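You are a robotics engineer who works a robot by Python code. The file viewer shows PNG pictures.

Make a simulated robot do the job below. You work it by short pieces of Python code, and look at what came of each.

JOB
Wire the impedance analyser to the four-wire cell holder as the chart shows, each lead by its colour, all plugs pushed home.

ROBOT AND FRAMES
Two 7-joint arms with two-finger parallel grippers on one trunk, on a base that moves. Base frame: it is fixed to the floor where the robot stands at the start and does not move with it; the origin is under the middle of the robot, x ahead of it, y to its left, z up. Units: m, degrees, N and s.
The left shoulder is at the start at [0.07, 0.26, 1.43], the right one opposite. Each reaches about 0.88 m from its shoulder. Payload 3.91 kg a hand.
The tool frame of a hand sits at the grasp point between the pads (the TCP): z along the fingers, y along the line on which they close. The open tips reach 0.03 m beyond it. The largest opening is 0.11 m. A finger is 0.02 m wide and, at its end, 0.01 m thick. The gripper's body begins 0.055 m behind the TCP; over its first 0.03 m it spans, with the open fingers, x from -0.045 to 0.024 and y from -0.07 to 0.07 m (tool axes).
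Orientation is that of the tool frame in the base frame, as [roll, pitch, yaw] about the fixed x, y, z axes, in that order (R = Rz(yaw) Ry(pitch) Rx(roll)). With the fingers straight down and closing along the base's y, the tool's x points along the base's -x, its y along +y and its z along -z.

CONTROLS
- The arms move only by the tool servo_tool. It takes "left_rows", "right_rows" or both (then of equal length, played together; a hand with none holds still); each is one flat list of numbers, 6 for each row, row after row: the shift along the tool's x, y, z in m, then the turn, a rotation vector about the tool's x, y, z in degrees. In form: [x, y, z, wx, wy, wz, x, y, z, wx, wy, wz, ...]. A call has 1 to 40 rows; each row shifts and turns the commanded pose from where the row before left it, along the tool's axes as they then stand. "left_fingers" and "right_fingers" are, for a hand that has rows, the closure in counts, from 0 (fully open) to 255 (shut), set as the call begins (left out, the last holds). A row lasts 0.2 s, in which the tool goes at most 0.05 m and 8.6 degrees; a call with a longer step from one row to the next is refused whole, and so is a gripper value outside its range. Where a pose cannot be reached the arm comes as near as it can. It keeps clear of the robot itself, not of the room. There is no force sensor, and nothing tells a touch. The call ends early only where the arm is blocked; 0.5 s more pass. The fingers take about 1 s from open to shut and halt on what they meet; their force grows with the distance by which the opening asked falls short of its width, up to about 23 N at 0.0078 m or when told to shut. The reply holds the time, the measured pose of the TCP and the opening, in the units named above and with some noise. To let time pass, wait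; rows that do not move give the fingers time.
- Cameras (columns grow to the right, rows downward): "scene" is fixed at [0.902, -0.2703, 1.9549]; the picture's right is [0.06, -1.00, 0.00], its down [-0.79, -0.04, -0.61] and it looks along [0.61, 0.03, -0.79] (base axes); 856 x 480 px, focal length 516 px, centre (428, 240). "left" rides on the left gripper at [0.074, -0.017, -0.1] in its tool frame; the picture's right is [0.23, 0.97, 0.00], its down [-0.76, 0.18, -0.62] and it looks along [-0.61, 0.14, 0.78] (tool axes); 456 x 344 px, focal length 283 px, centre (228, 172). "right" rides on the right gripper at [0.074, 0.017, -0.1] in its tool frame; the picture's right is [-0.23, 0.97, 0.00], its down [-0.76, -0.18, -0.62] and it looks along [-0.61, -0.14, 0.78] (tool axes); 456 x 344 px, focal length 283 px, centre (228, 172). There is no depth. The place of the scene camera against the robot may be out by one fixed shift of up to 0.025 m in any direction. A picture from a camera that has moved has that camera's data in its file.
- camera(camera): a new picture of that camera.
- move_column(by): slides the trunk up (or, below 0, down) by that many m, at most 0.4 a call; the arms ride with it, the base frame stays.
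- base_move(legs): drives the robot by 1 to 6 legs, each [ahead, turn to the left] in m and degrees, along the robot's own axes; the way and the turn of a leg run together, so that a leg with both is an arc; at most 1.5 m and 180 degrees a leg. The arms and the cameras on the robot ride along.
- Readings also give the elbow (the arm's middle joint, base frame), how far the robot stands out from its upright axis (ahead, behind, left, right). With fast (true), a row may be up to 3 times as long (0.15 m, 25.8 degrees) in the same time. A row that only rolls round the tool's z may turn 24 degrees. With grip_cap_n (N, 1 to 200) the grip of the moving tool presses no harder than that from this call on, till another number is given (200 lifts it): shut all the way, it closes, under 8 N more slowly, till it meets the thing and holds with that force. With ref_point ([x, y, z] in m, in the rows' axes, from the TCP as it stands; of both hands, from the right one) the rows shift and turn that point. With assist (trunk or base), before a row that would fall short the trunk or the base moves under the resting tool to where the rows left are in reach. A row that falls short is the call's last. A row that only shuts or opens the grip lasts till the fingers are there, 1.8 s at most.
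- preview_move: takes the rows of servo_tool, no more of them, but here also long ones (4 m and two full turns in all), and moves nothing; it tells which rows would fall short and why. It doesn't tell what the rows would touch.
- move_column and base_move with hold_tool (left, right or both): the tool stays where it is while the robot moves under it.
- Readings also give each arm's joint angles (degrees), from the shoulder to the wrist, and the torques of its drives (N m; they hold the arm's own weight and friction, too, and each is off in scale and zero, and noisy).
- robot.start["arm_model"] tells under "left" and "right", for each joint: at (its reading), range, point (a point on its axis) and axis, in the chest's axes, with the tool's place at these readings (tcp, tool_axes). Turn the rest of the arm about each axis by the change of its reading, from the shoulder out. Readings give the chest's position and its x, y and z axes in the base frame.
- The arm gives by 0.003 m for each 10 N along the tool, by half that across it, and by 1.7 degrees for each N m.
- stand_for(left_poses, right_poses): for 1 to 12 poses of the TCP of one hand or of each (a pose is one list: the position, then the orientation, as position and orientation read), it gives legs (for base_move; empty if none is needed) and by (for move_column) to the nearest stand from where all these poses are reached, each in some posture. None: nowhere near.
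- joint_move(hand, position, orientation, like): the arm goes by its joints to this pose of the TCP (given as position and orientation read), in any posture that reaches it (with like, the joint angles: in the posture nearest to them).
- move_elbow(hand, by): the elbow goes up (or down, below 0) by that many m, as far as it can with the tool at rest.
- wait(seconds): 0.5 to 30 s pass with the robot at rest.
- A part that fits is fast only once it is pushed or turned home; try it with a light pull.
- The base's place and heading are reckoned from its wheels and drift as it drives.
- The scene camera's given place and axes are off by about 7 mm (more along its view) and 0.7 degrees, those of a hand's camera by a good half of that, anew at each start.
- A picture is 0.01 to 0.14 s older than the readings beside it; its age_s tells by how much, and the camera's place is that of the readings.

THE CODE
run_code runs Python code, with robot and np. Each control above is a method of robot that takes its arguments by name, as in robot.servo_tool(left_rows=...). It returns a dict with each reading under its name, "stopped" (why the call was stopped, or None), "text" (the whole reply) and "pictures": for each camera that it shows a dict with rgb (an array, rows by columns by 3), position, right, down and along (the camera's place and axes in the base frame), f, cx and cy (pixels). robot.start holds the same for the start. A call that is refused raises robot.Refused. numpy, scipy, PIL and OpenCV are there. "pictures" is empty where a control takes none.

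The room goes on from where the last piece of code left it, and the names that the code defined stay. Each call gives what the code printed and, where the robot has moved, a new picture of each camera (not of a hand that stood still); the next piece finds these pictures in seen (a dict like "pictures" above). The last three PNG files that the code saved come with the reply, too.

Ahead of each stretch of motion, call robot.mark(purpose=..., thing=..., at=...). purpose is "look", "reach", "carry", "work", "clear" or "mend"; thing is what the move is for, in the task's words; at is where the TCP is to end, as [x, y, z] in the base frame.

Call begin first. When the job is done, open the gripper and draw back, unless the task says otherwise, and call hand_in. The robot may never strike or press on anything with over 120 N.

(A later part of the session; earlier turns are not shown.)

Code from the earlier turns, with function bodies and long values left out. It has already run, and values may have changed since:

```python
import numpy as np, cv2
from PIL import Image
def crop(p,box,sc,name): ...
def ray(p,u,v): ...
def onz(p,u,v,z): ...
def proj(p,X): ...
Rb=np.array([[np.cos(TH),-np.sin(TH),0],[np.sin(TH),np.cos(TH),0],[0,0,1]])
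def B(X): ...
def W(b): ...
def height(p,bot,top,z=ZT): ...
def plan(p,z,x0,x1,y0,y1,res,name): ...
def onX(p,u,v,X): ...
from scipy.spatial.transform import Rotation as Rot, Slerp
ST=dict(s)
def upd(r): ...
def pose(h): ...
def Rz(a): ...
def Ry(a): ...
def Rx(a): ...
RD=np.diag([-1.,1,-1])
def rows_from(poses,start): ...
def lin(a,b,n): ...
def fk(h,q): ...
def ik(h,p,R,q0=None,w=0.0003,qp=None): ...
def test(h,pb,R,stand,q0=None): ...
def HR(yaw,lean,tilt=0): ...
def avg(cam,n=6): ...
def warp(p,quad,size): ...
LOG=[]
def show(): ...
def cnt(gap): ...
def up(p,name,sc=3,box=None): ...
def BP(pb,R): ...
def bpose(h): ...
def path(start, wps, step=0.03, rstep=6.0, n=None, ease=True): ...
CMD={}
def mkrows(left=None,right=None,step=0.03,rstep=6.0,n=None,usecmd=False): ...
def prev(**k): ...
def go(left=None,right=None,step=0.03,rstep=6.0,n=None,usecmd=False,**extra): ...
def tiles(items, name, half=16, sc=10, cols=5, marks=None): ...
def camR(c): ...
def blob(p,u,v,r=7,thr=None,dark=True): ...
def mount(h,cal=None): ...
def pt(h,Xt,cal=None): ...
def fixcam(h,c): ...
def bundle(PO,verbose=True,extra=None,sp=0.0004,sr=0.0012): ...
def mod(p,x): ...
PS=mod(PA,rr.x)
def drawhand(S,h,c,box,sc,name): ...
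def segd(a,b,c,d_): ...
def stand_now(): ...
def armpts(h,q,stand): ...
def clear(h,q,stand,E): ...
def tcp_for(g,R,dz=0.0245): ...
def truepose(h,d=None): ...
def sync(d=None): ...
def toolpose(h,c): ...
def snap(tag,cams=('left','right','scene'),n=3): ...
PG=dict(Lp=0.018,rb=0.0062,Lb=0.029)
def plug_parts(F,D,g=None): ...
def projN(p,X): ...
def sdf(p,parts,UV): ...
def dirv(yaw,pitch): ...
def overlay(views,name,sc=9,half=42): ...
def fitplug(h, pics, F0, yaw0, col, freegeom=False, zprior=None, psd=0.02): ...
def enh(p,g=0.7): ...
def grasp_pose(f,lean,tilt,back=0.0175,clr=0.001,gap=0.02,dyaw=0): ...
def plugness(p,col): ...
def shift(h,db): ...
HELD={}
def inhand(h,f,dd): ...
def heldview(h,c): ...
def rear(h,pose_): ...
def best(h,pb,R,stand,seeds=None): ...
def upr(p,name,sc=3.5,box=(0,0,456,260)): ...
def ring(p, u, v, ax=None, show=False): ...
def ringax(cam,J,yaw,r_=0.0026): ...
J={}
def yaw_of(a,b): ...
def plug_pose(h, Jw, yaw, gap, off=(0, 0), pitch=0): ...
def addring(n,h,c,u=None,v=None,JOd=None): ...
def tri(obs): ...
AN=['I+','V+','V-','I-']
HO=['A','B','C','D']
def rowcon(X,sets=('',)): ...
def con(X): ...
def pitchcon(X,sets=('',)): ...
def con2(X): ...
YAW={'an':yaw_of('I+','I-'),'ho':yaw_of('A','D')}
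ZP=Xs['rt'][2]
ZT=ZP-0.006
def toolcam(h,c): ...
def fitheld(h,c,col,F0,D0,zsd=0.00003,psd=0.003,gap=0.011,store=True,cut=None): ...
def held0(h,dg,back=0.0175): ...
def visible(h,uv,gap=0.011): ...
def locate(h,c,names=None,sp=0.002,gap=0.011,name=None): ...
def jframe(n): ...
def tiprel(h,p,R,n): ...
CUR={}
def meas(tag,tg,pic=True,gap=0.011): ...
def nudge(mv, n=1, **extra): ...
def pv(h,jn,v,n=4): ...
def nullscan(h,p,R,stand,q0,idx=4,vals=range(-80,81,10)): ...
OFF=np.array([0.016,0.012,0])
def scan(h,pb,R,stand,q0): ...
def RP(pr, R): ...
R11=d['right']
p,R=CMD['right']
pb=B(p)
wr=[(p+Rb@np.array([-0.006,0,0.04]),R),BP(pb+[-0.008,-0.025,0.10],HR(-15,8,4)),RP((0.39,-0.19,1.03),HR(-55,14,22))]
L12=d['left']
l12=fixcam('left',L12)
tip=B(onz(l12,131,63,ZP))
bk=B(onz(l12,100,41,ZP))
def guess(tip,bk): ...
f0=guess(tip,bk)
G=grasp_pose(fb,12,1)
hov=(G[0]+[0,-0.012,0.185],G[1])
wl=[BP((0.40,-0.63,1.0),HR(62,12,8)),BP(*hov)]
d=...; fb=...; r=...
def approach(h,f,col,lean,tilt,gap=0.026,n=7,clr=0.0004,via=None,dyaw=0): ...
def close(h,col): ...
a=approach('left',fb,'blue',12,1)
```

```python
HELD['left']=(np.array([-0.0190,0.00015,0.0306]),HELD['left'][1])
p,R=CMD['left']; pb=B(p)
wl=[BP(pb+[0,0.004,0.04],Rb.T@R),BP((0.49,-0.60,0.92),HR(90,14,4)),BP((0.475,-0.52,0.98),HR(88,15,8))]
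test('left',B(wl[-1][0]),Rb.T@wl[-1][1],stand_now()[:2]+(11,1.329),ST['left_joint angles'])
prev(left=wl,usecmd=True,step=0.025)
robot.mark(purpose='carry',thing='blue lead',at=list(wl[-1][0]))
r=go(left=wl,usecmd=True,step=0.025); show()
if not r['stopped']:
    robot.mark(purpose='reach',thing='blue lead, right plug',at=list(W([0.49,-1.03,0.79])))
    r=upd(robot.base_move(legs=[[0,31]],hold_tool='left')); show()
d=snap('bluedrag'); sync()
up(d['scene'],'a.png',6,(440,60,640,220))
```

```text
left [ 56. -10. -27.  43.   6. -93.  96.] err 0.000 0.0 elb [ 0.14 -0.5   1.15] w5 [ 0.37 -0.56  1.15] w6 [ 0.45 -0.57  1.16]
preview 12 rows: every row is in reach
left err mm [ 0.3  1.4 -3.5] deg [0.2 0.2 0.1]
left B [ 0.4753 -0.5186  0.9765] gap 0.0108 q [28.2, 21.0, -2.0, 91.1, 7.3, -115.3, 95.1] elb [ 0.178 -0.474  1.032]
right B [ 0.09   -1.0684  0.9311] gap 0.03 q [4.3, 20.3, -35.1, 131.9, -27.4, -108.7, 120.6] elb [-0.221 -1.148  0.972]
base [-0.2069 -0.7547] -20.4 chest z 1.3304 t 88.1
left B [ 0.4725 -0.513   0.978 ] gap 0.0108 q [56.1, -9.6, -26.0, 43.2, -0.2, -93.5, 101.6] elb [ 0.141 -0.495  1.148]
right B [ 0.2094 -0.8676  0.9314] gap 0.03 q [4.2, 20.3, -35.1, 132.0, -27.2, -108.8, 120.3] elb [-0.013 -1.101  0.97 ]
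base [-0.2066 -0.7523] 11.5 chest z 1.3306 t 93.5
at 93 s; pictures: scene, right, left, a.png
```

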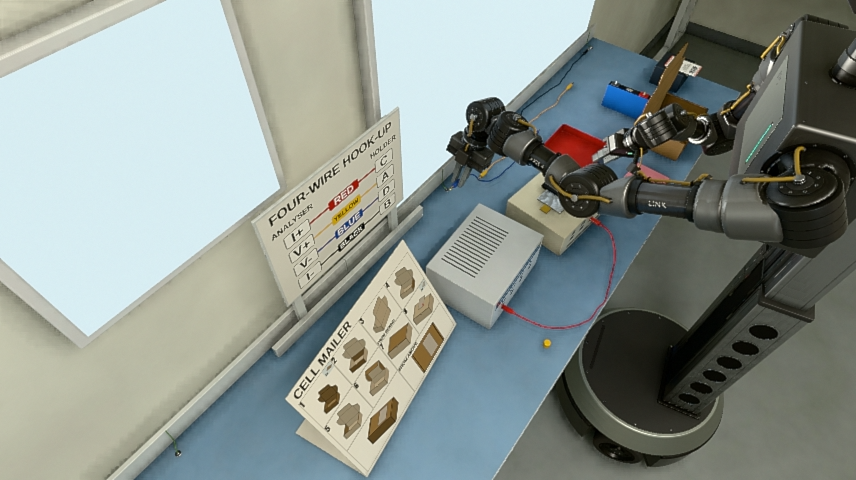

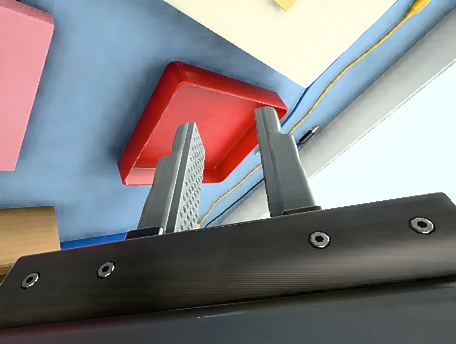

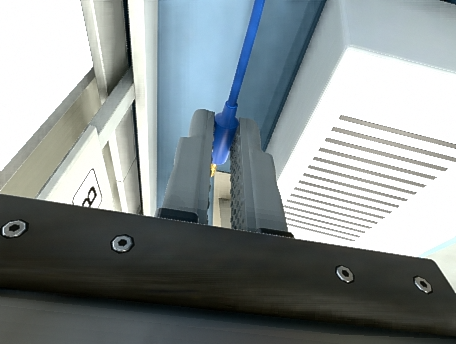

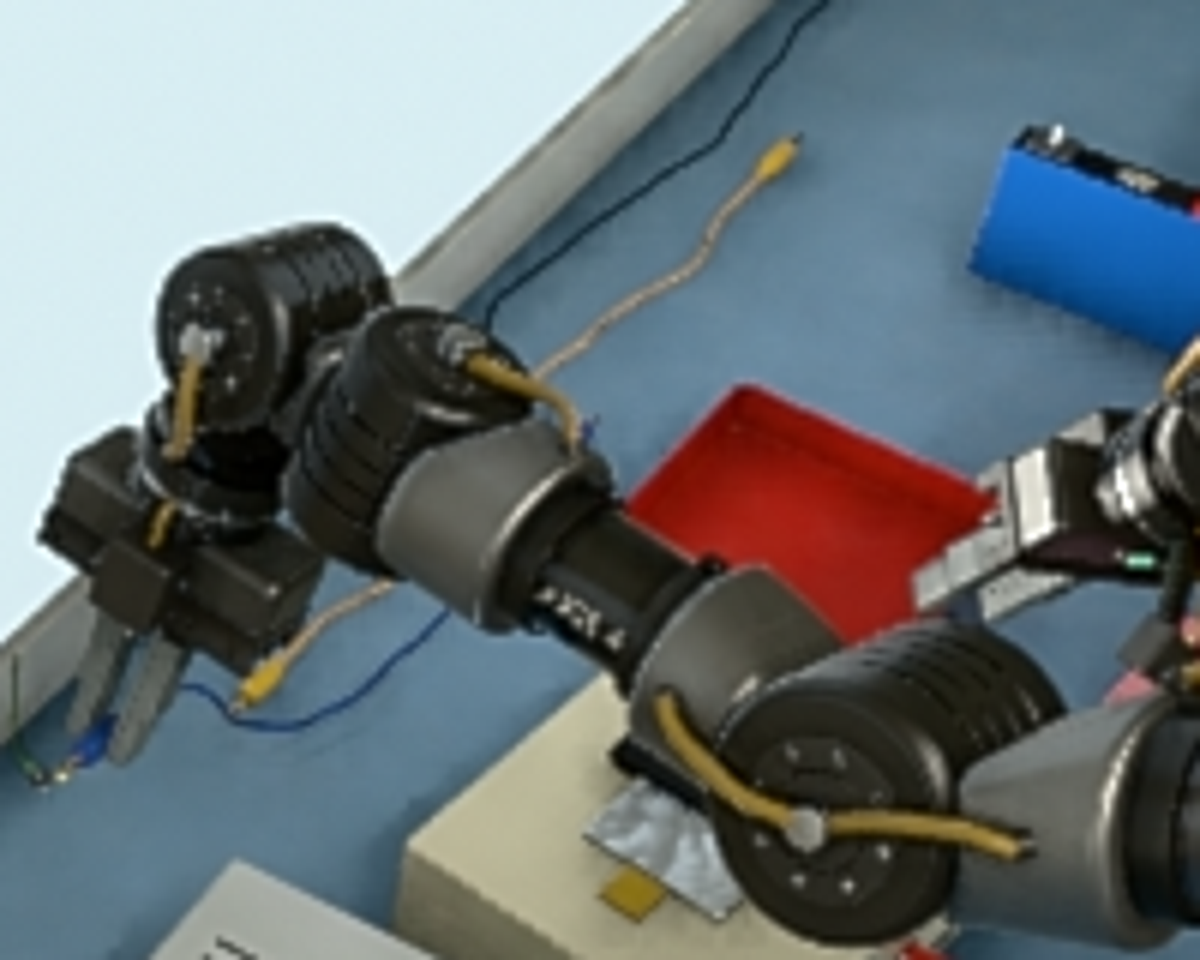

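```python
r15=fixcam('right',d['right'])
print(B(onz(PS,539.5,129,ZP))+OFF,B(onz(r15,255,154,ZP)),B(onz(r15,280,124,ZP)),'tray corner',B(onz(r15,288,110,ZT+0.03)))
tip=B(onz(r15,255,154,ZP)); f0=(tip+[0,0.016,0],-90)
G=grasp_pose(f0,14,1); hov=(G[0]+[-0.003,0.016,0.085],G[1])
q=test('right',hov[0],hov[1],stand_now(),ST['right_joint angles']);test('right',G[0],G[1],stand_now(),q)
wr=[BP((0.37,-0.94,0.93),HR(-72,14,12)),BP(*hov)]
prev(right=wr,usecmd=True)
robot.mark(purpose='reach',thing='blue lead, right plug',at=list(W(G[0])))
r=go(right=wr,usecmd=True); show()
d=snap('bluehovR'); R16=d['right']; sync()
upr(R16,'a.png',4)
```

```text
[ 0.495  -1.0335  0.7656] [ 0.4921 -1.044   0.7656] [ 0.4846 -0.9695  0.7656] tray corner [ 0.4367 -0.9254  0.7896]
plug at tool z 0.0276
right [ 40.  11.  -6.  57. -15. -98. 114.] err 0.000 0.0 elb [ 0.18 -1.01  1.06] w5 [ 0.42 -0.97  1.06] w6 [ 0.49 -0.94  1.06]
right [ 44.  11. -11.  34. -10. -78. 112.] err 0.000 0.0 elb [ 0.2  -1.    1.08] w5 [ 0.42 -0.98  1.  ] w6 [ 0.49 -0.96  0.98]
preview 13 rows: every row is in reach
right err mm [-0.4  1.   0.2] deg [ 0.1 -0.1  0.2]
left B [ 0.4728 -0.5126  0.9775] gap 0.0108 q [56.1, -9.5, -25.9, 43.2, -0.2, -93.5, 101.6] elb [ 0.143 -0.497  1.145]
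right B [ 0.4882 -0.9868  0.8775] gap 0.03 q [39.4, 10.4, -8.6, 57.4, -3.7, -97.9, 105.2] elb [ 0.185 -1.008  1.058]
base [-0.2066 -0.7523] 11.5 chest z 1.3306 t 96.5
at 97 s; pictures: scene, right, a.png
```

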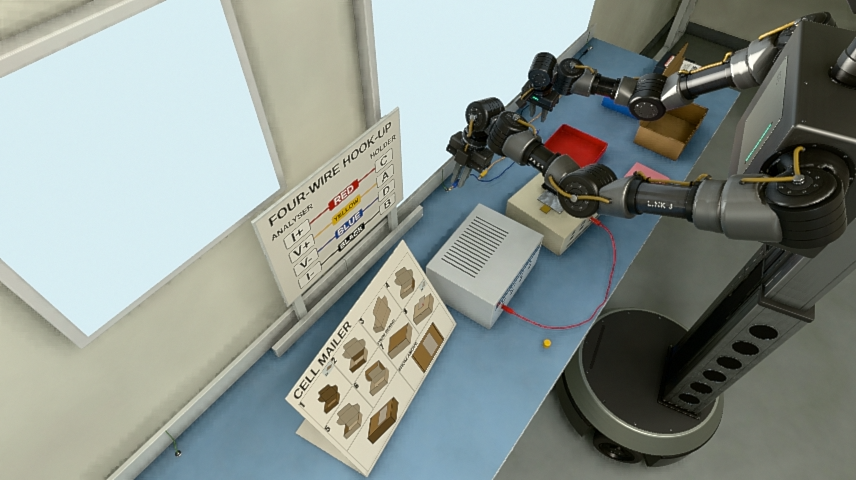

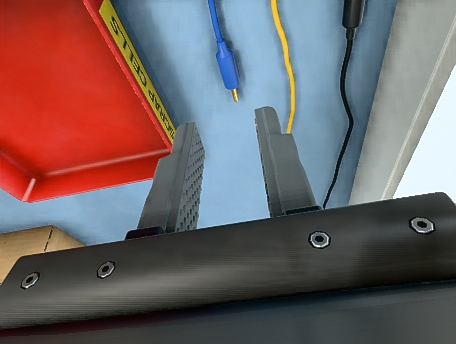

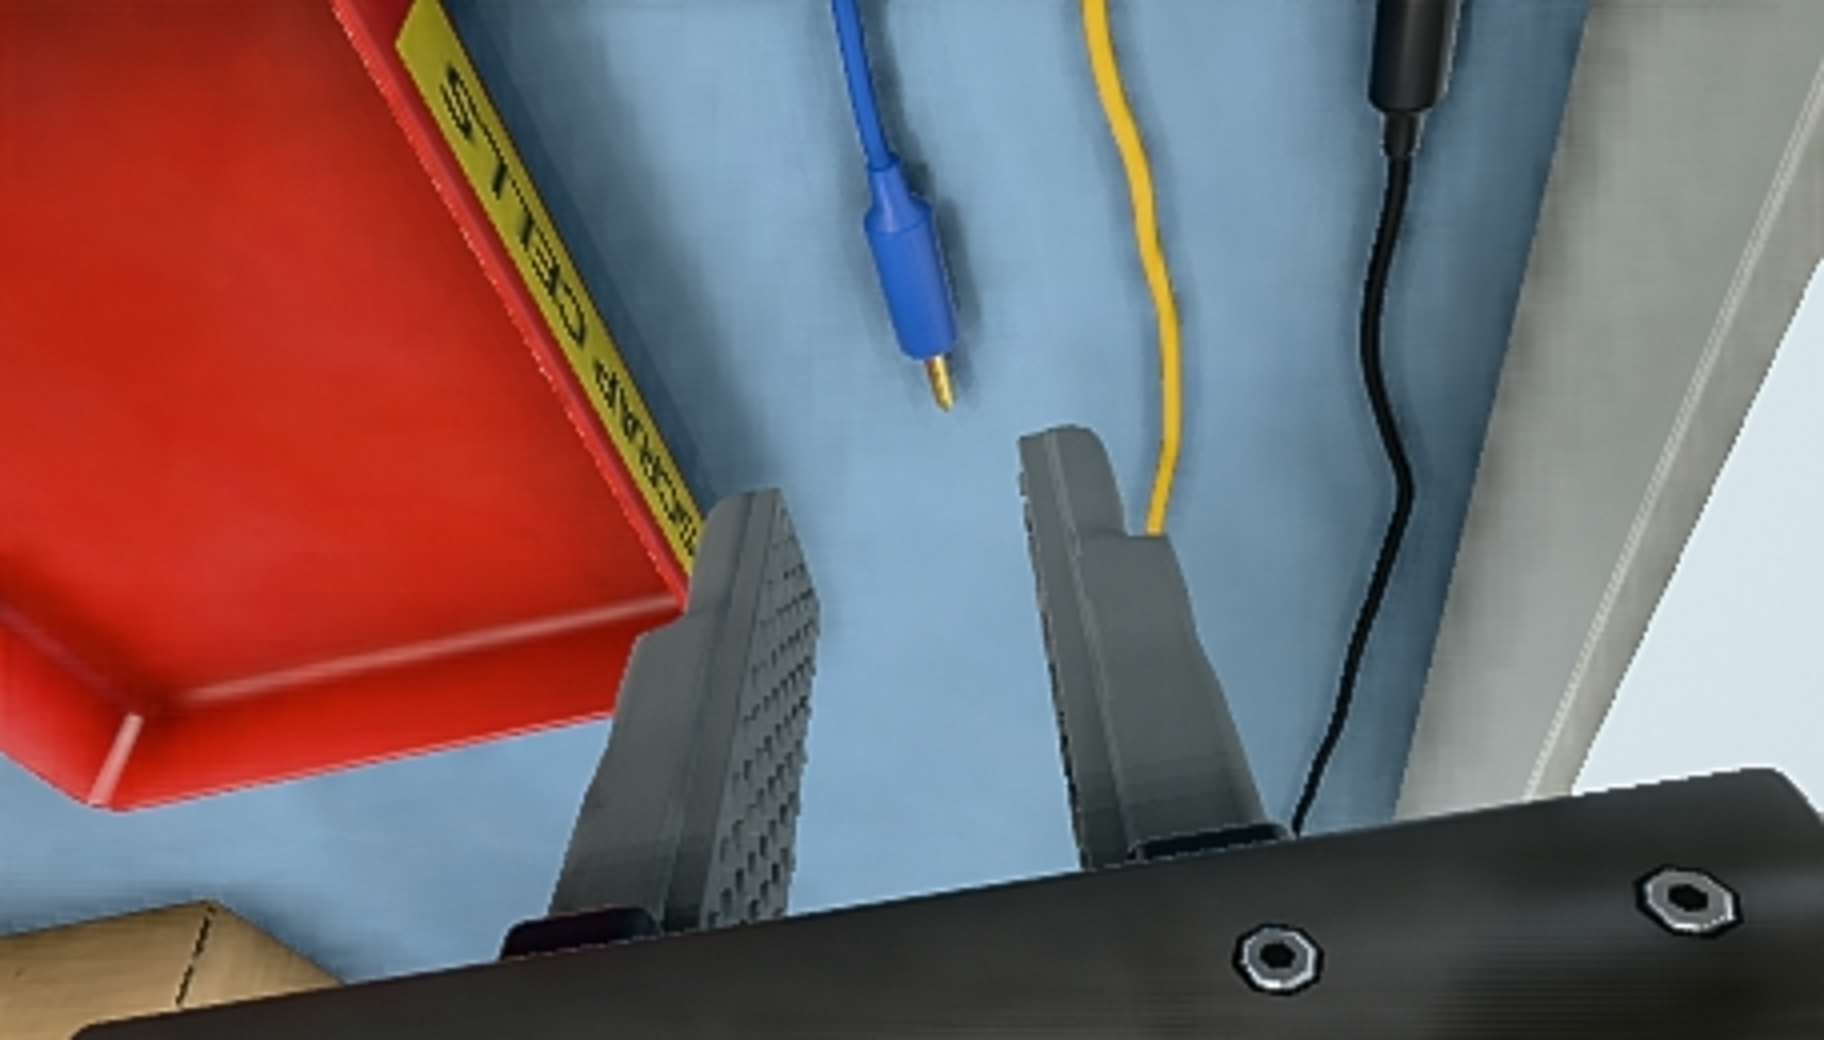

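```python
r16=fixcam('right',R16)
f0=guess(B(onz(r16,237,102.5,ZP)),B(onz(r16,224,53,ZP)))
fb2=fitplug('right',[R16],*f0,'blue',zprior=(ZP,0.00002),psd=0.002)
print('yellow cable',B(onz(r16,286,55,ZT+.002)),'black plug rear',B(onz(r16,350.5,38,ZP)),'upstand',B(onz(r16,397,0,ZT)))
a=approach('right',fb2,'blue',12,1,clr=0.0002)
if a and abs(a[1][1])<0.003 and abs(a[1][0]+0.017)<0.003 and a[2]<0.0012: close('right','blue')
```

```text
right F [ 0.4903 -1.0252  0.7656] yaw -88.9 pitch 0.0 geom [16.08  6.17 27.9 ] dil [-0.35] rms 0.12
yellow cable [ 0.5348 -1.0126  0.7616] black plug rear [ 0.5804 -1.0091  0.7656] upstand [ 0.611  -0.9936  0.7596]
plug at tool z 0.0264
right err mm [ 0.8 -2.4  0.4] deg [-0.1  0.1 -0.3]
right F [ 0.4901 -1.0267  0.7656] yaw -89.0 pitch 0.1 geom [16.09  6.12 27.9 ] dil [-0.75] rms 0.20
plug front in tool [-16.3   0.   30.3] yaw off -0.1 tcp z 0.7919 want 0.7915 [28.58, 1.91, 1.73, 4.49, 0.31, 0.06, 0.08]
gap 0.0111 z 0.7919 0.7918
right held F [-16.21   0.46  30.25] lean 12.0 yaw 1.2 tip [-31.93   0.79  33.58] dil -0.66 rms 0.25
at 99 s; pictures: scene, right, a.png, b.png
```

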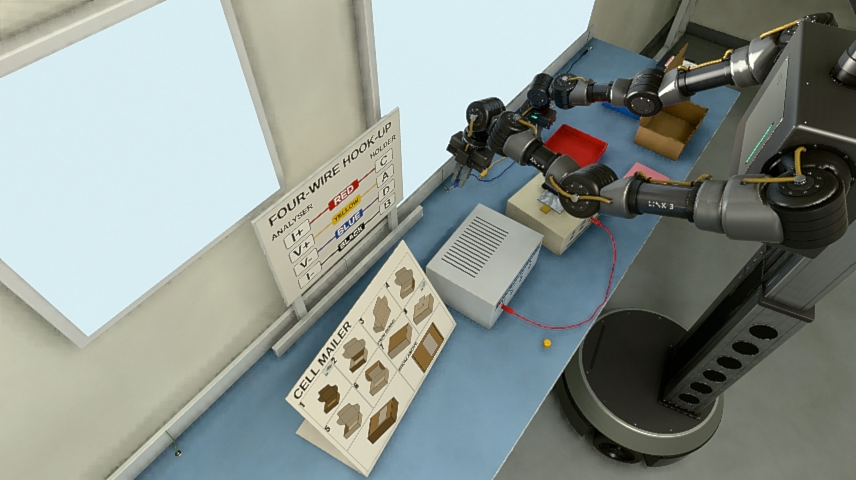

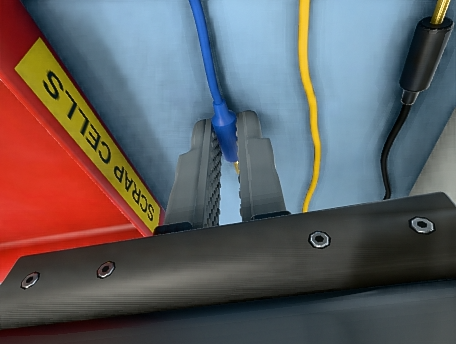

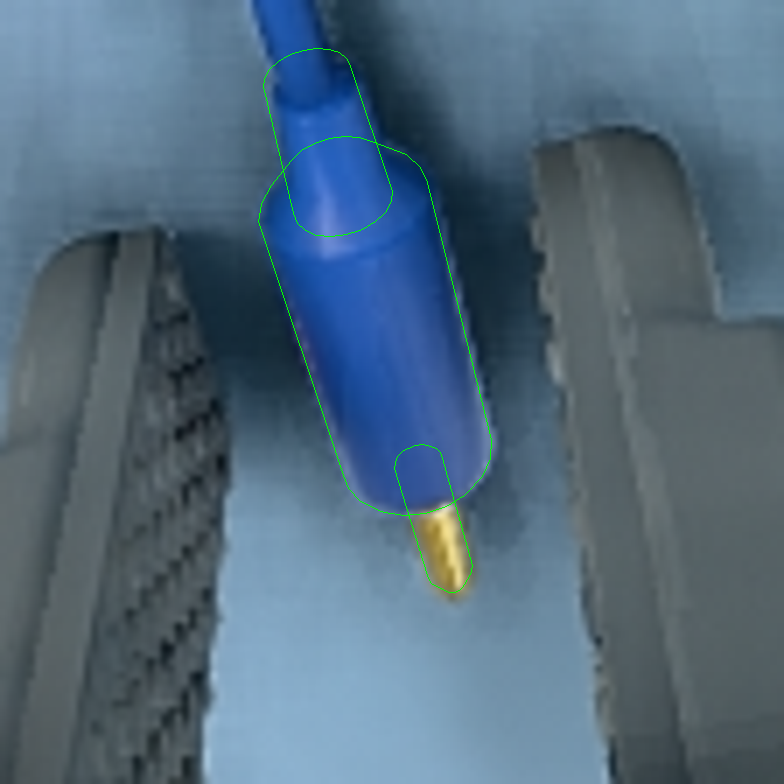

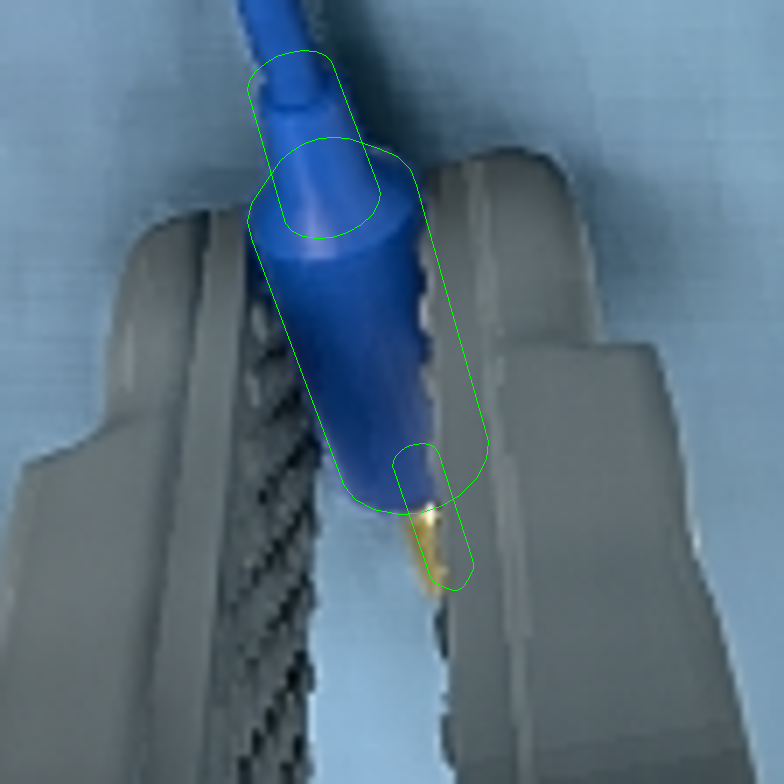

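```python
HELD['right']=(np.array([-0.0166,0.0,0.0303]),HELD['right'][1])
from scipy.interpolate import PchipInterpolator
def path2(WP,step=0.033,rstep=6.5):
    H=list(WP); P_={h:[CMD[h]]+WP[h] for h in H}; m=len(P_[H[0]])
    seg=[max(max(np.linalg.norm(P_[h][i+1][0]-P_[h][i][0])/step,np.degrees(np.linalg.norm(Rot.from_matrix(P_[h][i][1].T@P_[h][i+1][1]).as_rotvec()))/rstep,1e-3) for h in H) for i in range(m-1)]
    T=np.r_[0,np.cumsum(seg)]; n=int(np.ceil(T[-1]*1.15)); t=np.arange(1,n+1)/n; t=np.clip((0.7*t+0.3*(3*t**2-2*t**3))*T[-1],0,T[-1]); out={}
    for h in H:
        pos=PchipInterpolator(T,np.array([p[0] for p in P_[h]])); sl=Slerp(T,Rot.from_matrix([p[1] for p in P_[h]])); out[h]=[(pos(x),sl(x).as_matrix()) for x in t]
    return out
def check2(PP,L=0.535):
    kw={h+'_rows':rows_from(PP[h],CMD[h]) for h in PP}; print(len(PP['left']),'rows:',robot.preview_move(**kw)['text'])
    o=[]
    for a,b in zip(PP['left'],PP['right']):
        A_,B_=B(rear('left',a)),B(rear('right',b)); dd=np.linalg.norm(A_-B_); sag=np.sqrt(max(3*dd*(L-dd)/8,0))*1.1
        o.append('%.2f/%.2f/%.2f'%(dd,(A_[0]+B_[0])/2,(A_[2]+B_[2])/2-sag))
    print('span/X/lowest',' '.join(o)); return kw
def run2(PP,**extra):
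    r=upd(robot.servo_tool(**{h+'_rows':rows_from(PP[h],CMD[h]) for h in PP},**extra))
    for h in PP: CMD[h]=PP[h][-1]; print(h,'err mm',(Rb.T@(pose(h)[0]-CMD[h][0])*1000).round(1))
    return r
sync(); CMD['left']=truepose('left',[e for e in LOG if 'left' in e][-1])
pb=B(CMD['right'][0]); pL=B(CMD['left'][0])
WP={'left':[BP(pL+[0,0.01,0.01],HR(88,15,9)),BP((0.44,-0.46,1.02),HR(85,15,17)),BP((0.32,-0.44,1.025),HR(68,18,28)),BP((0.18,-0.435,0.99),HR(32,27,20)),BP((0.125,-0.44,0.925),HR(8,25,4)),plug_pose('left',J['V-'],YAW['an'],0.035,(0,0.035),3)],
'right':[BP(pb+[-0.002,0.008,0.11],HR(-89,12,4)),BP((0.44,-0.99,1.015),HR(-85,14,18)),BP((0.31,-0.975,1.025),HR(-66,19,30)),BP((0.145,-0.92,0.99),HR(-32,31,22)),BP((0.08,-0.83,0.925),HR(-12,28,5)),plug_pose('right',J['D'],YAW['ho'],0.035,(0,0.035),5)]}
PP=path2(WP); check2(PP)
lidE=[(np.array(a)+OFF,np.array(b)+OFF) for a,b in [((0.19,-1.15,0.95),(0.19,-1.19,0.83)),((0.19,-1.15,0.95),(0.19,-1.21,1.04)),((0.19,-1.21,1.04),(0.19,-1.38,1.04))]]
for h in WP:
    q=ST[h+'_joint angles']
    for p,R in WP[h]: q=test(h,B(p),Rb.T@R,stand_now(),q); print('     lid %.3f'%clear(h,q,stand_now(),lidE)) if h=='right' else None
```

```text
28 rows: right hand would fall short: row 16, 17, 18, 19, 20, 21, 22, 23 (row 16: joint 4, 6 at its end (1 is at the shoulder); short by 0.025 m and 4.0 degrees; another posture of the arm reaches the last pose; with assist the robot looks for a place from which the rows are in reach)
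span/X/lowest 0.49/0.48/0.77 0.48/0.48/0.78 0.48/0.48/0.78 0.47/0.48/0.79 0.47/0.48/0.81 0.47/0.48/0.83 0.48/0.47/0.85 0.49/0.46/0.88 0.50/0.45/0.91 0.51/0.42/0.92 0.51/0.39/0.93 0.52/0.36/0.93 0.51/0.33/0.93 0.51/0.30/0.92 0.51/0.26/0.91 0.51/0.23/0.90 0.50/0.21/0.89 0.49/0.18/0.87 0.48/0.17/0.85 0.46/0.15/0.82 0.44/0.13/0.80 0.42/0.12/0.78 0.40/0.11/0.76 0.39/0.10/0.74 0.38/0.09/0.72 0.37/0.09/0.70 0.36/0.09/0.68 0.34/0.10/0.66
left [ 55.  -9. -26.  47.  -1. -95. 101.] err 0.000 0.0 elb [ 0.14 -0.49  1.14] w5 [ 0.37 -0.53  1.15] w6 [ 0.44 -0.55  1.17]
left [  46.   -0.  -24.   74.   -3. -101.   98.] err 0.000 0.0 elb [ 0.1  -0.44  1.09] w5 [ 0.32 -0.49  1.16] w6 [ 0.38 -0.51  1.19]
left [  27.   14.  -28.  113.   -8. -102.   95.] err 0.000 0.0 elb [-0.02 -0.37  1.01] w5 [ 0.16 -0.46  1.13] w6 [ 0.22 -0.49  1.17]
left [ 11.  34. -36. 137. -20. -94.  88.] err 0.000 0.0 elb [-0.15 -0.27  1.02] w5 [ 0.02 -0.41  1.1 ] w6 [ 0.05 -0.48  1.12]
left [ -9.  17. -22. 135.  24. -93.   1.] err 0.000 0.1 elb [-0.24 -0.39  0.97] w5 [-0.03 -0.46  1.05] w6 [ 0.03 -0.45  1.09]
left [  -5.    8.  -16.  120.   24. -100.  -15.] err 0.000 0.0 elb [-0.2  -0.44  0.95] w5 [ 0.02 -0.47  1.02] w6 [ 0.09 -0.45  1.05]
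right [  37.   11.   -5.   66.   -3. -101.  101.] err 0.000 0.0 elb [ 0.17 -1.01  1.05] w5 [ 0.4  -0.98  1.07] w6 [ 0.47 -0.96  1.09]
     lid 0.108
right [  29.   15.   -7.  101.   -4. -114.  103.] err 0.000 0.0 elb [ 0.13 -1.04  1.02] w5 [ 0.32 -0.97  1.14] w6 [ 0.38 -0.94  1.19]
     lid 0.086
right [   9.   11.   -2.  133.  -38. -114.  116.] err 0.001 0.4 elb [ 0.01 -1.05  0.97] w5 [ 0.17 -0.98  1.13] w6 [ 0.2  -0.92  1.17]
     lid 0.148
right [ -10.    7.  -11.  143.  -83. -114.  133.] err 0.043 4.7 elb [-0.11 -1.04  0.95] w5 [ 0.06 -0.95  1.09] w6 [ 0.04 -0.88  1.08]
     lid 0.223
right [ -20.   -7.  -15.  142.  -83. -114.  108.] err 0.005 3.3 elb [-0.2  -0.96  0.97] w5 [ 0.01 -0.9   1.07] w6 [-0.02 -0.83  1.09]
     lid 0.289
right [ -16.  -12.  -14.  124.  -79. -113.  101.] err 0.000 0.0 elb [-0.18 -0.92  0.97] w5 [ 0.04 -0.85  1.02] w6 [ 0.03 -0.78  1.04]
     lid 0.294
at 99 s; pictures: scene
```

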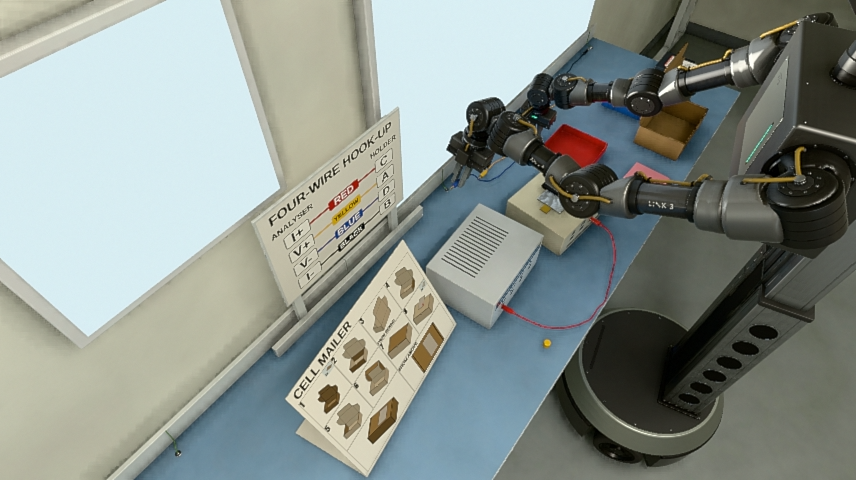

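```python
robot.mark(purpose='carry',thing='blue lead',at=list(plug_pose('left',J['V-'],YAW['an'],0.003)[0]))
r=upd(robot.move_column(by=0.096)); show()
d=snap('blueup'); sync()
_pn=plugness
def plugness(p,col):
    if col!='blue': return _pn(p,col)
    a=p['rgb'].astype(float); R_,G_,B_=a[...,0],a[...,1],a[...,2]
    return np.maximum(np.clip(((R_+G_)/2-B_+15)/45,0,1)*(G_>0.6*R_),np.clip(((B_-G_)/(B_+20)-0.15)/0.17,0,1))
V=[fitheld(h,d[h],'blue',*HELD[h],store=False) for h in ('right','left')]
overlay([(toolcam(h,d[h]),*HELD[h]) for h in ('right','left')],'a.png',sc=7,half=56)
def carryWP(jl,jr):
    pb=B(CMD['right'][0]); pL=B(CMD['left'][0]); yl=B(J[jl])[1]; yr=B(J[jr])[1]
    return {'left':[BP((0.44,-0.45,1.035),HR(86,15,10)),BP((0.32,-0.435,1.025),HR(68,16,16)),BP((0.18,-0.43,0.995),HR(32,20,9)),BP((0.13,(yl-0.43)/2,0.93),HR(8,19,2)),plug_pose('left',J[jl],YAW['an'],0.035,(0,0.035),3)],
    'right':[BP((0.45,-0.985,1.01),HR(-86,13,8)),BP((0.31,-0.97,1.02),HR(-66,16,19)),BP((0.15,-0.925,0.99),HR(-32,23,14)),BP((0.085,(yr*2-0.92)/3,0.93),HR(-12,21,3)),plug_pose('right',J[jr],YAW['ho'],0.035,(0,0.035),3)]}
WP=carryWP('V-','D'); PP=path2(WP); check2(PP);
```

```text
left B [ 0.4738 -0.5129  1.0735] gap 0.0108 q [56.2, -9.7, -26.1, 43.0, 0.7, -93.4, 100.9] elb [ 0.142 -0.494  1.242]
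right B [ 0.4909 -1.0032  0.8845] gap 0.011 q [42.4, 10.2, -8.3, 35.1, -5.9, -77.8, 104.9] elb [ 0.195 -1.003  1.172]
base [-0.2066 -0.7523] 11.5 chest z 1.4252 t 100.9
right held F [-16.34   0.06  30.31] lean 12.0 yaw 0.8 tip [-32.06   0.27  33.66] dil 0.09 rms 0.19
left held F [-18.48   0.18  30.55] lean 11.7 yaw -0.1 tip [-34.22   0.16  33.81] dil -0.32 rms 0.28
24 rows: every row is in reach
span/X/lowest 0.49/0.48/0.87 0.49/0.48/0.88 0.49/0.47/0.89 0.50/0.46/0.90 0.50/0.45/0.91 0.51/0.44/0.92 0.52/0.42/0.93 0.52/0.39/0.93 0.51/0.35/0.93 0.51/0.32/0.92 0.51/0.29/0.92 0.51/0.26/0.91 0.51/0.23/0.91 0.51/0.20/0.89 0.50/0.18/0.88 0.48/0.16/0.85 0.46/0.14/0.83 0.44/0.12/0.80 0.42/0.11/0.77 0.40/0.10/0.75 0.39/0.09/0.73 0.38/0.09/0.71 0.36/0.09/0.69 0.34/0.10/0.66
at 101 s; pictures: scene, right, left, a.png
```

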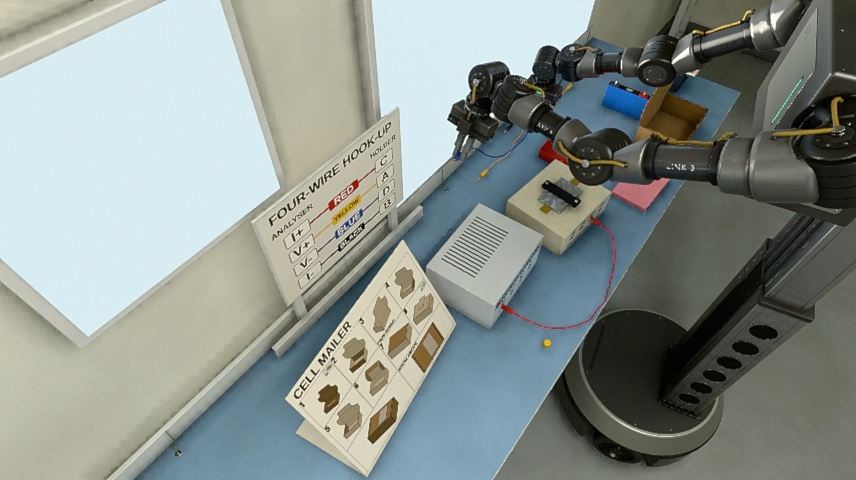

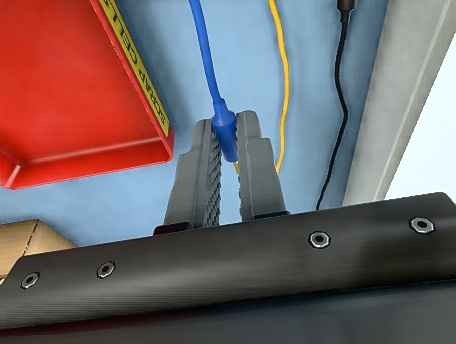

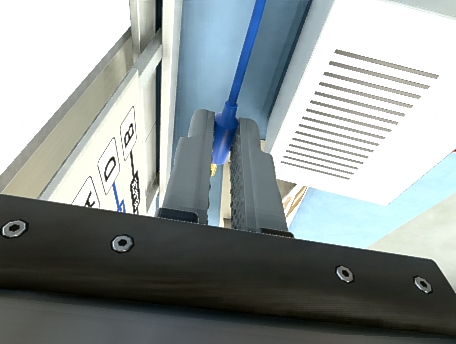

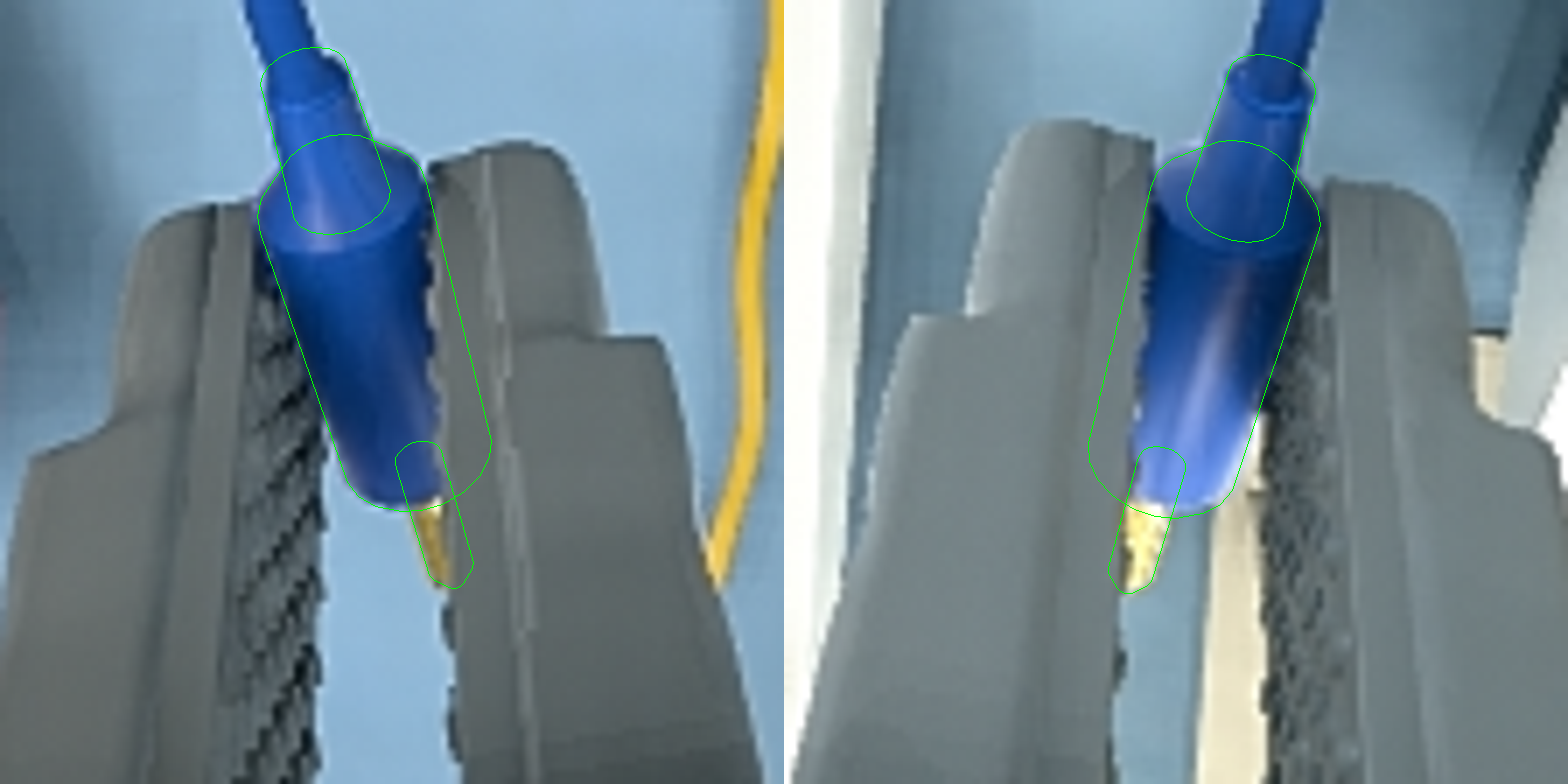

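```python
HELD['left']=(np.array([-0.0187,0.00015,0.0306]),HELD['left'][1]);HELD['right']=(np.array([-0.0164,0.0,0.0303]),HELD['right'][1])
def carryWP(jl,jr):
    yl=B(J[jl])[1]; yr=B(J[jr])[1]
    return {'left':[BP((0.44,-0.45,1.035),HR(86,15,10)),BP((0.32,-0.435,1.03),HR(68,16,16)),BP((0.17,-0.43,1.0),HR(32,20,10)),BP((0.118,(yl-0.43)/2,0.935),HR(8,19,2)),plug_pose('left',J[jl],YAW['an'],0.035,(0,0.035),3)],
    'right':[BP((0.45,-0.98,1.01),HR(-86,13,8)),BP((0.31,-0.968,1.022),HR(-66,16,19)),BP((0.138,-0.925,0.995),HR(-32,23,15)),BP((0.075,(yr*2-0.92)/3,0.935),HR(-12,21,3)),plug_pose('right',J[jr],YAW['ho'],0.035,(0,0.035),3)]}
WP=carryWP('V-','D'); PP=path2(WP); kw=check2(PP)
if 'every row' in robot.preview_move(**kw)['text']:
    r=run2(PP); show()
    d=snap('bluepre')
    for h,n,nm in (('left','V-','a.png'),('right','D','b.png')):
        cam=fixcam(h,d[h]); print([(k,proj(cam,J[k]).round()) for k in (AN if h=='left' else HO)]); upr(d[h],nm)
```

```text
24 rows: every row is in reach
span/X/lowest 0.49/0.48/0.86 0.49/0.48/0.87 0.49/0.47/0.88 0.49/0.46/0.89 0.50/0.45/0.90 0.51/0.44/0.91 0.51/0.42/0.92 0.51/0.38/0.92 0.51/0.35/0.92 0.51/0.32/0.92 0.51/0.29/0.92 0.51/0.25/0.91 0.51/0.22/0.91 0.50/0.19/0.90 0.50/0.17/0.88 0.48/0.15/0.86 0.46/0.13/0.83 0.44/0.11/0.80 0.42/0.10/0.78 0.40/0.09/0.75 0.39/0.08/0.73 0.37/0.09/0.71 0.36/0.09/0.69 0.34/0.10/0.66
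left err mm [-3.7 -0.  -2.4]
right err mm [-2.6  3.7  1.9]
left B [ 0.1357 -0.4434  0.8611] gap 0.0108 q [-8.7, 0.1, 1.6, 104.2, -18.2, -80.6, 8.2] elb [-0.216 -0.491  1.047]
right B [ 0.0799 -0.7812  0.8656] gap 0.011 q [3.2, 14.8, -53.6, 107.3, -46.2, -94.1, 119.0] elb [-0.038 -1.061  1.059]
base [-0.2066 -0.7523] 11.5 chest z 1.4264 t 106.5
[('I+', array([323., 190.])), ('V+', array([266., 180.])), ('V-', array([205., 169.])), ('I-', array([141., 157.]))]
[('A', array([445., 124.])), ('B', array([373., 138.])), ('C', array([305., 150.])), ('D', array([242., 162.]))]
at 107 s; pictures: scene, right, left, a.png, b.png
```

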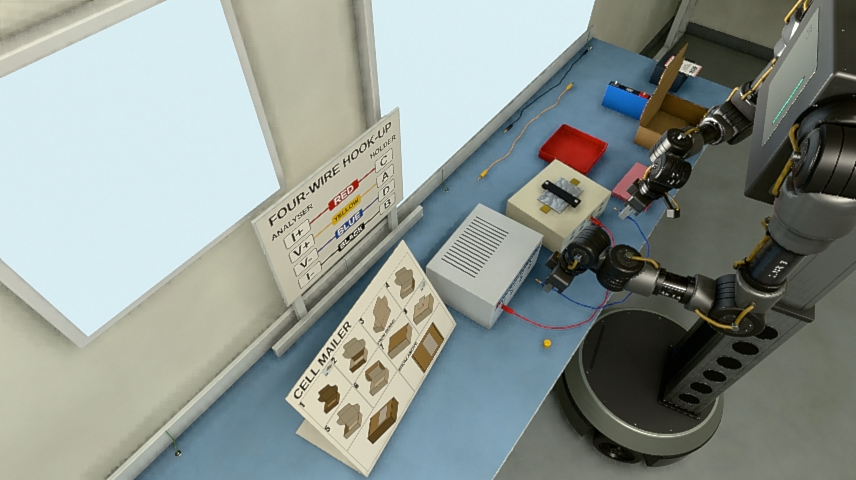

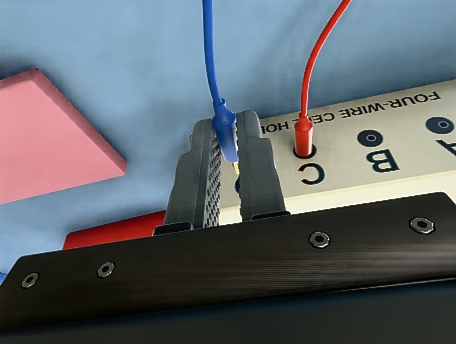

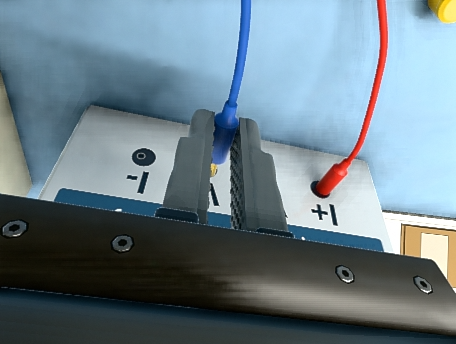

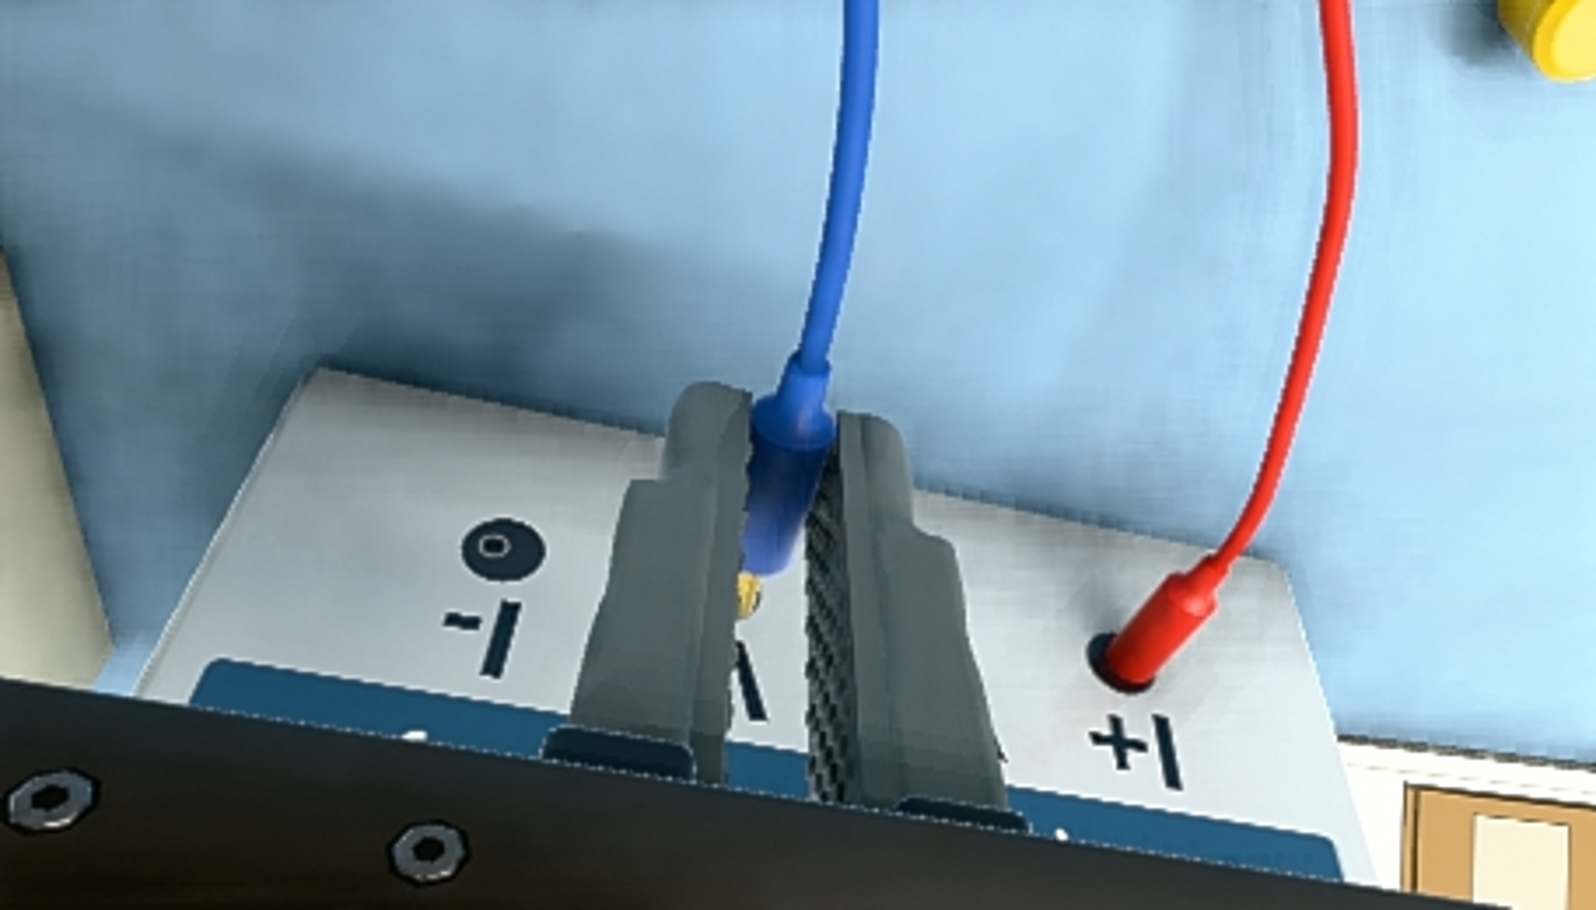

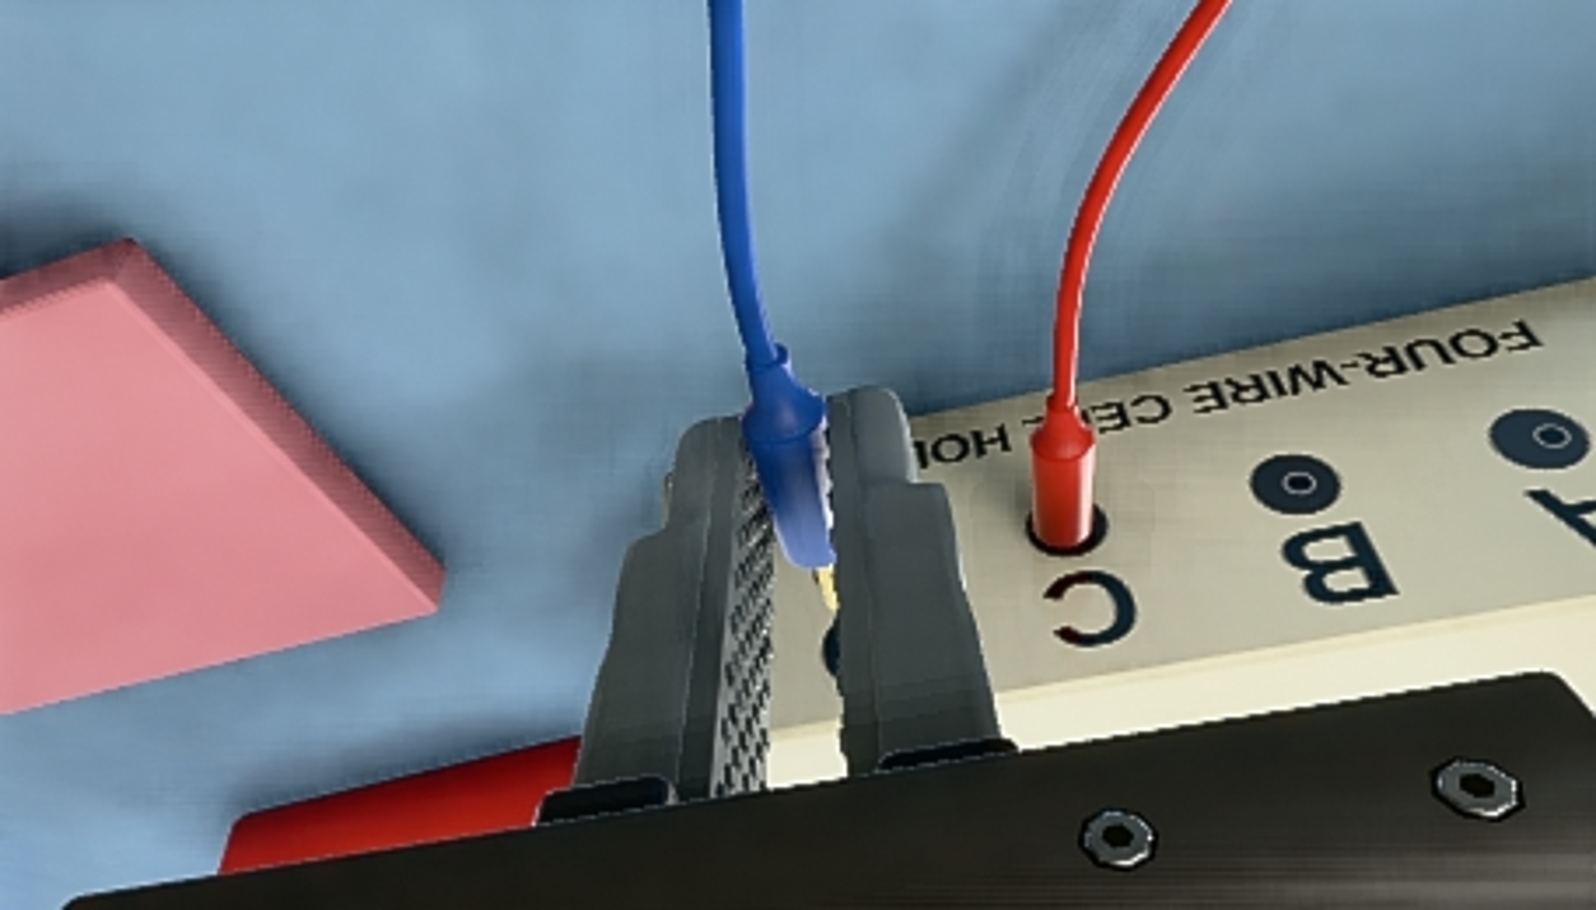

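```python
RES=0.00025
def rect(h,c,p,R,n,du,dz,w,hh):
    # patch of the panel, centred du left of and dz above jack n
    Q=jframe(n); ys=np.arange(w/2,-w/2-1e-9,-RES)+du; zs=np.arange(hh/2,-hh/2-1e-9,-RES)+dz
    X=J[n]+ys[None,:,None]*Q[:,1]+zs[:,None,None]*Q[:,2]; t_,Rm=mount(h); v=((X-p)@R-t_)@Rm
    return cv2.remap(c['rgb'],(228+283*v[...,0]/v[...,2]-.5).astype(np.float32),(172+283*v[...,1]/v[...,2]-.5).astype(np.float32),cv2.INTER_CUBIC)
def bytag(t_): return [e for e in LOG if e['tag']==t_][-1]
USED={'I+','C'}
REF={}
ims=[]
for n,h,tag,nm in [('I+','left','plugstand',AN),('V+','left','red7',AN),('V-','left','redpre',AN),('I-','left','bluepre',['I-']),('A','right','redpre',HO),('B','right','redC3',HO),('C','right','bluepre',['A','B']),('D','right','redC3',HO)]:
    c=bytag(tag)[h]; p,R,ob=locate(h,c,names=nm,sp=0.002 if len(nm)>1 else 0.001); REF[n]=(h,c,p,R)
    ims.append(rect(h,c,p,R,n,0,0.010,0.05,0.05))
Image.fromarray(np.vstack([np.hstack(ims[:4]),np.hstack(ims[4:])])).resize((1608,804)).save('a.png')
```

```text
left sees [('I+', [335.9, 118.6]), ('V+', [290.0, 113.4])] shift mm [-0.39  0.24  0.02] res [ 0.01  0.03 -0.01 -0.04]
left sees [('V+', [124.5, 142.6]), ('V-', [23.7, 123.3])] shift mm [ 0.01 -0.43 -0.26] res [-0.02  0.05  0.01 -0.05]
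left sees [('V+', [136.8, 155.9]), ('V-', [64.5, 142.7])] shift mm [ 0.76 -0.35 -0.57] res [-0.03 -0.02  0.03  0.02]
left sees [('I-', [141.1, 156.0])] shift mm [ 0.31 -0.06  0.43] res [-0.01  0.02]
right sees [('A', [380.6, 158.5]), ('B', [309.0, 171.0])] shift mm [ 1.07 -0.25 -0.25] res [-0.04 -0.07  0.04  0.07]
right sees [('A', [427.2, 127.5]), ('B', [326.8, 145.5]), ('D', [150.9, 177.0])] shift mm [ 0.31  1.43 -0.49] res [ 0.   -0.21 -0.07 -0.02  0.08  0.25]
right sees [('A', [443.5, 124.7]), ('B', [371.4, 138.0])] shift mm [-0.12  0.81  0.04] res [-0.03 -0.13  0.03  0.13]
right sees [('A', [427.2, 127.5]), ('B', [326.8, 145.5]), ('D', [150.9, 177.0])] shift mm [ 0.31  1.43 -0.49] res [ 0.   -0.21 -0.07 -0.02  0.08  0.25]
at 107 s; pictures: a.png
```

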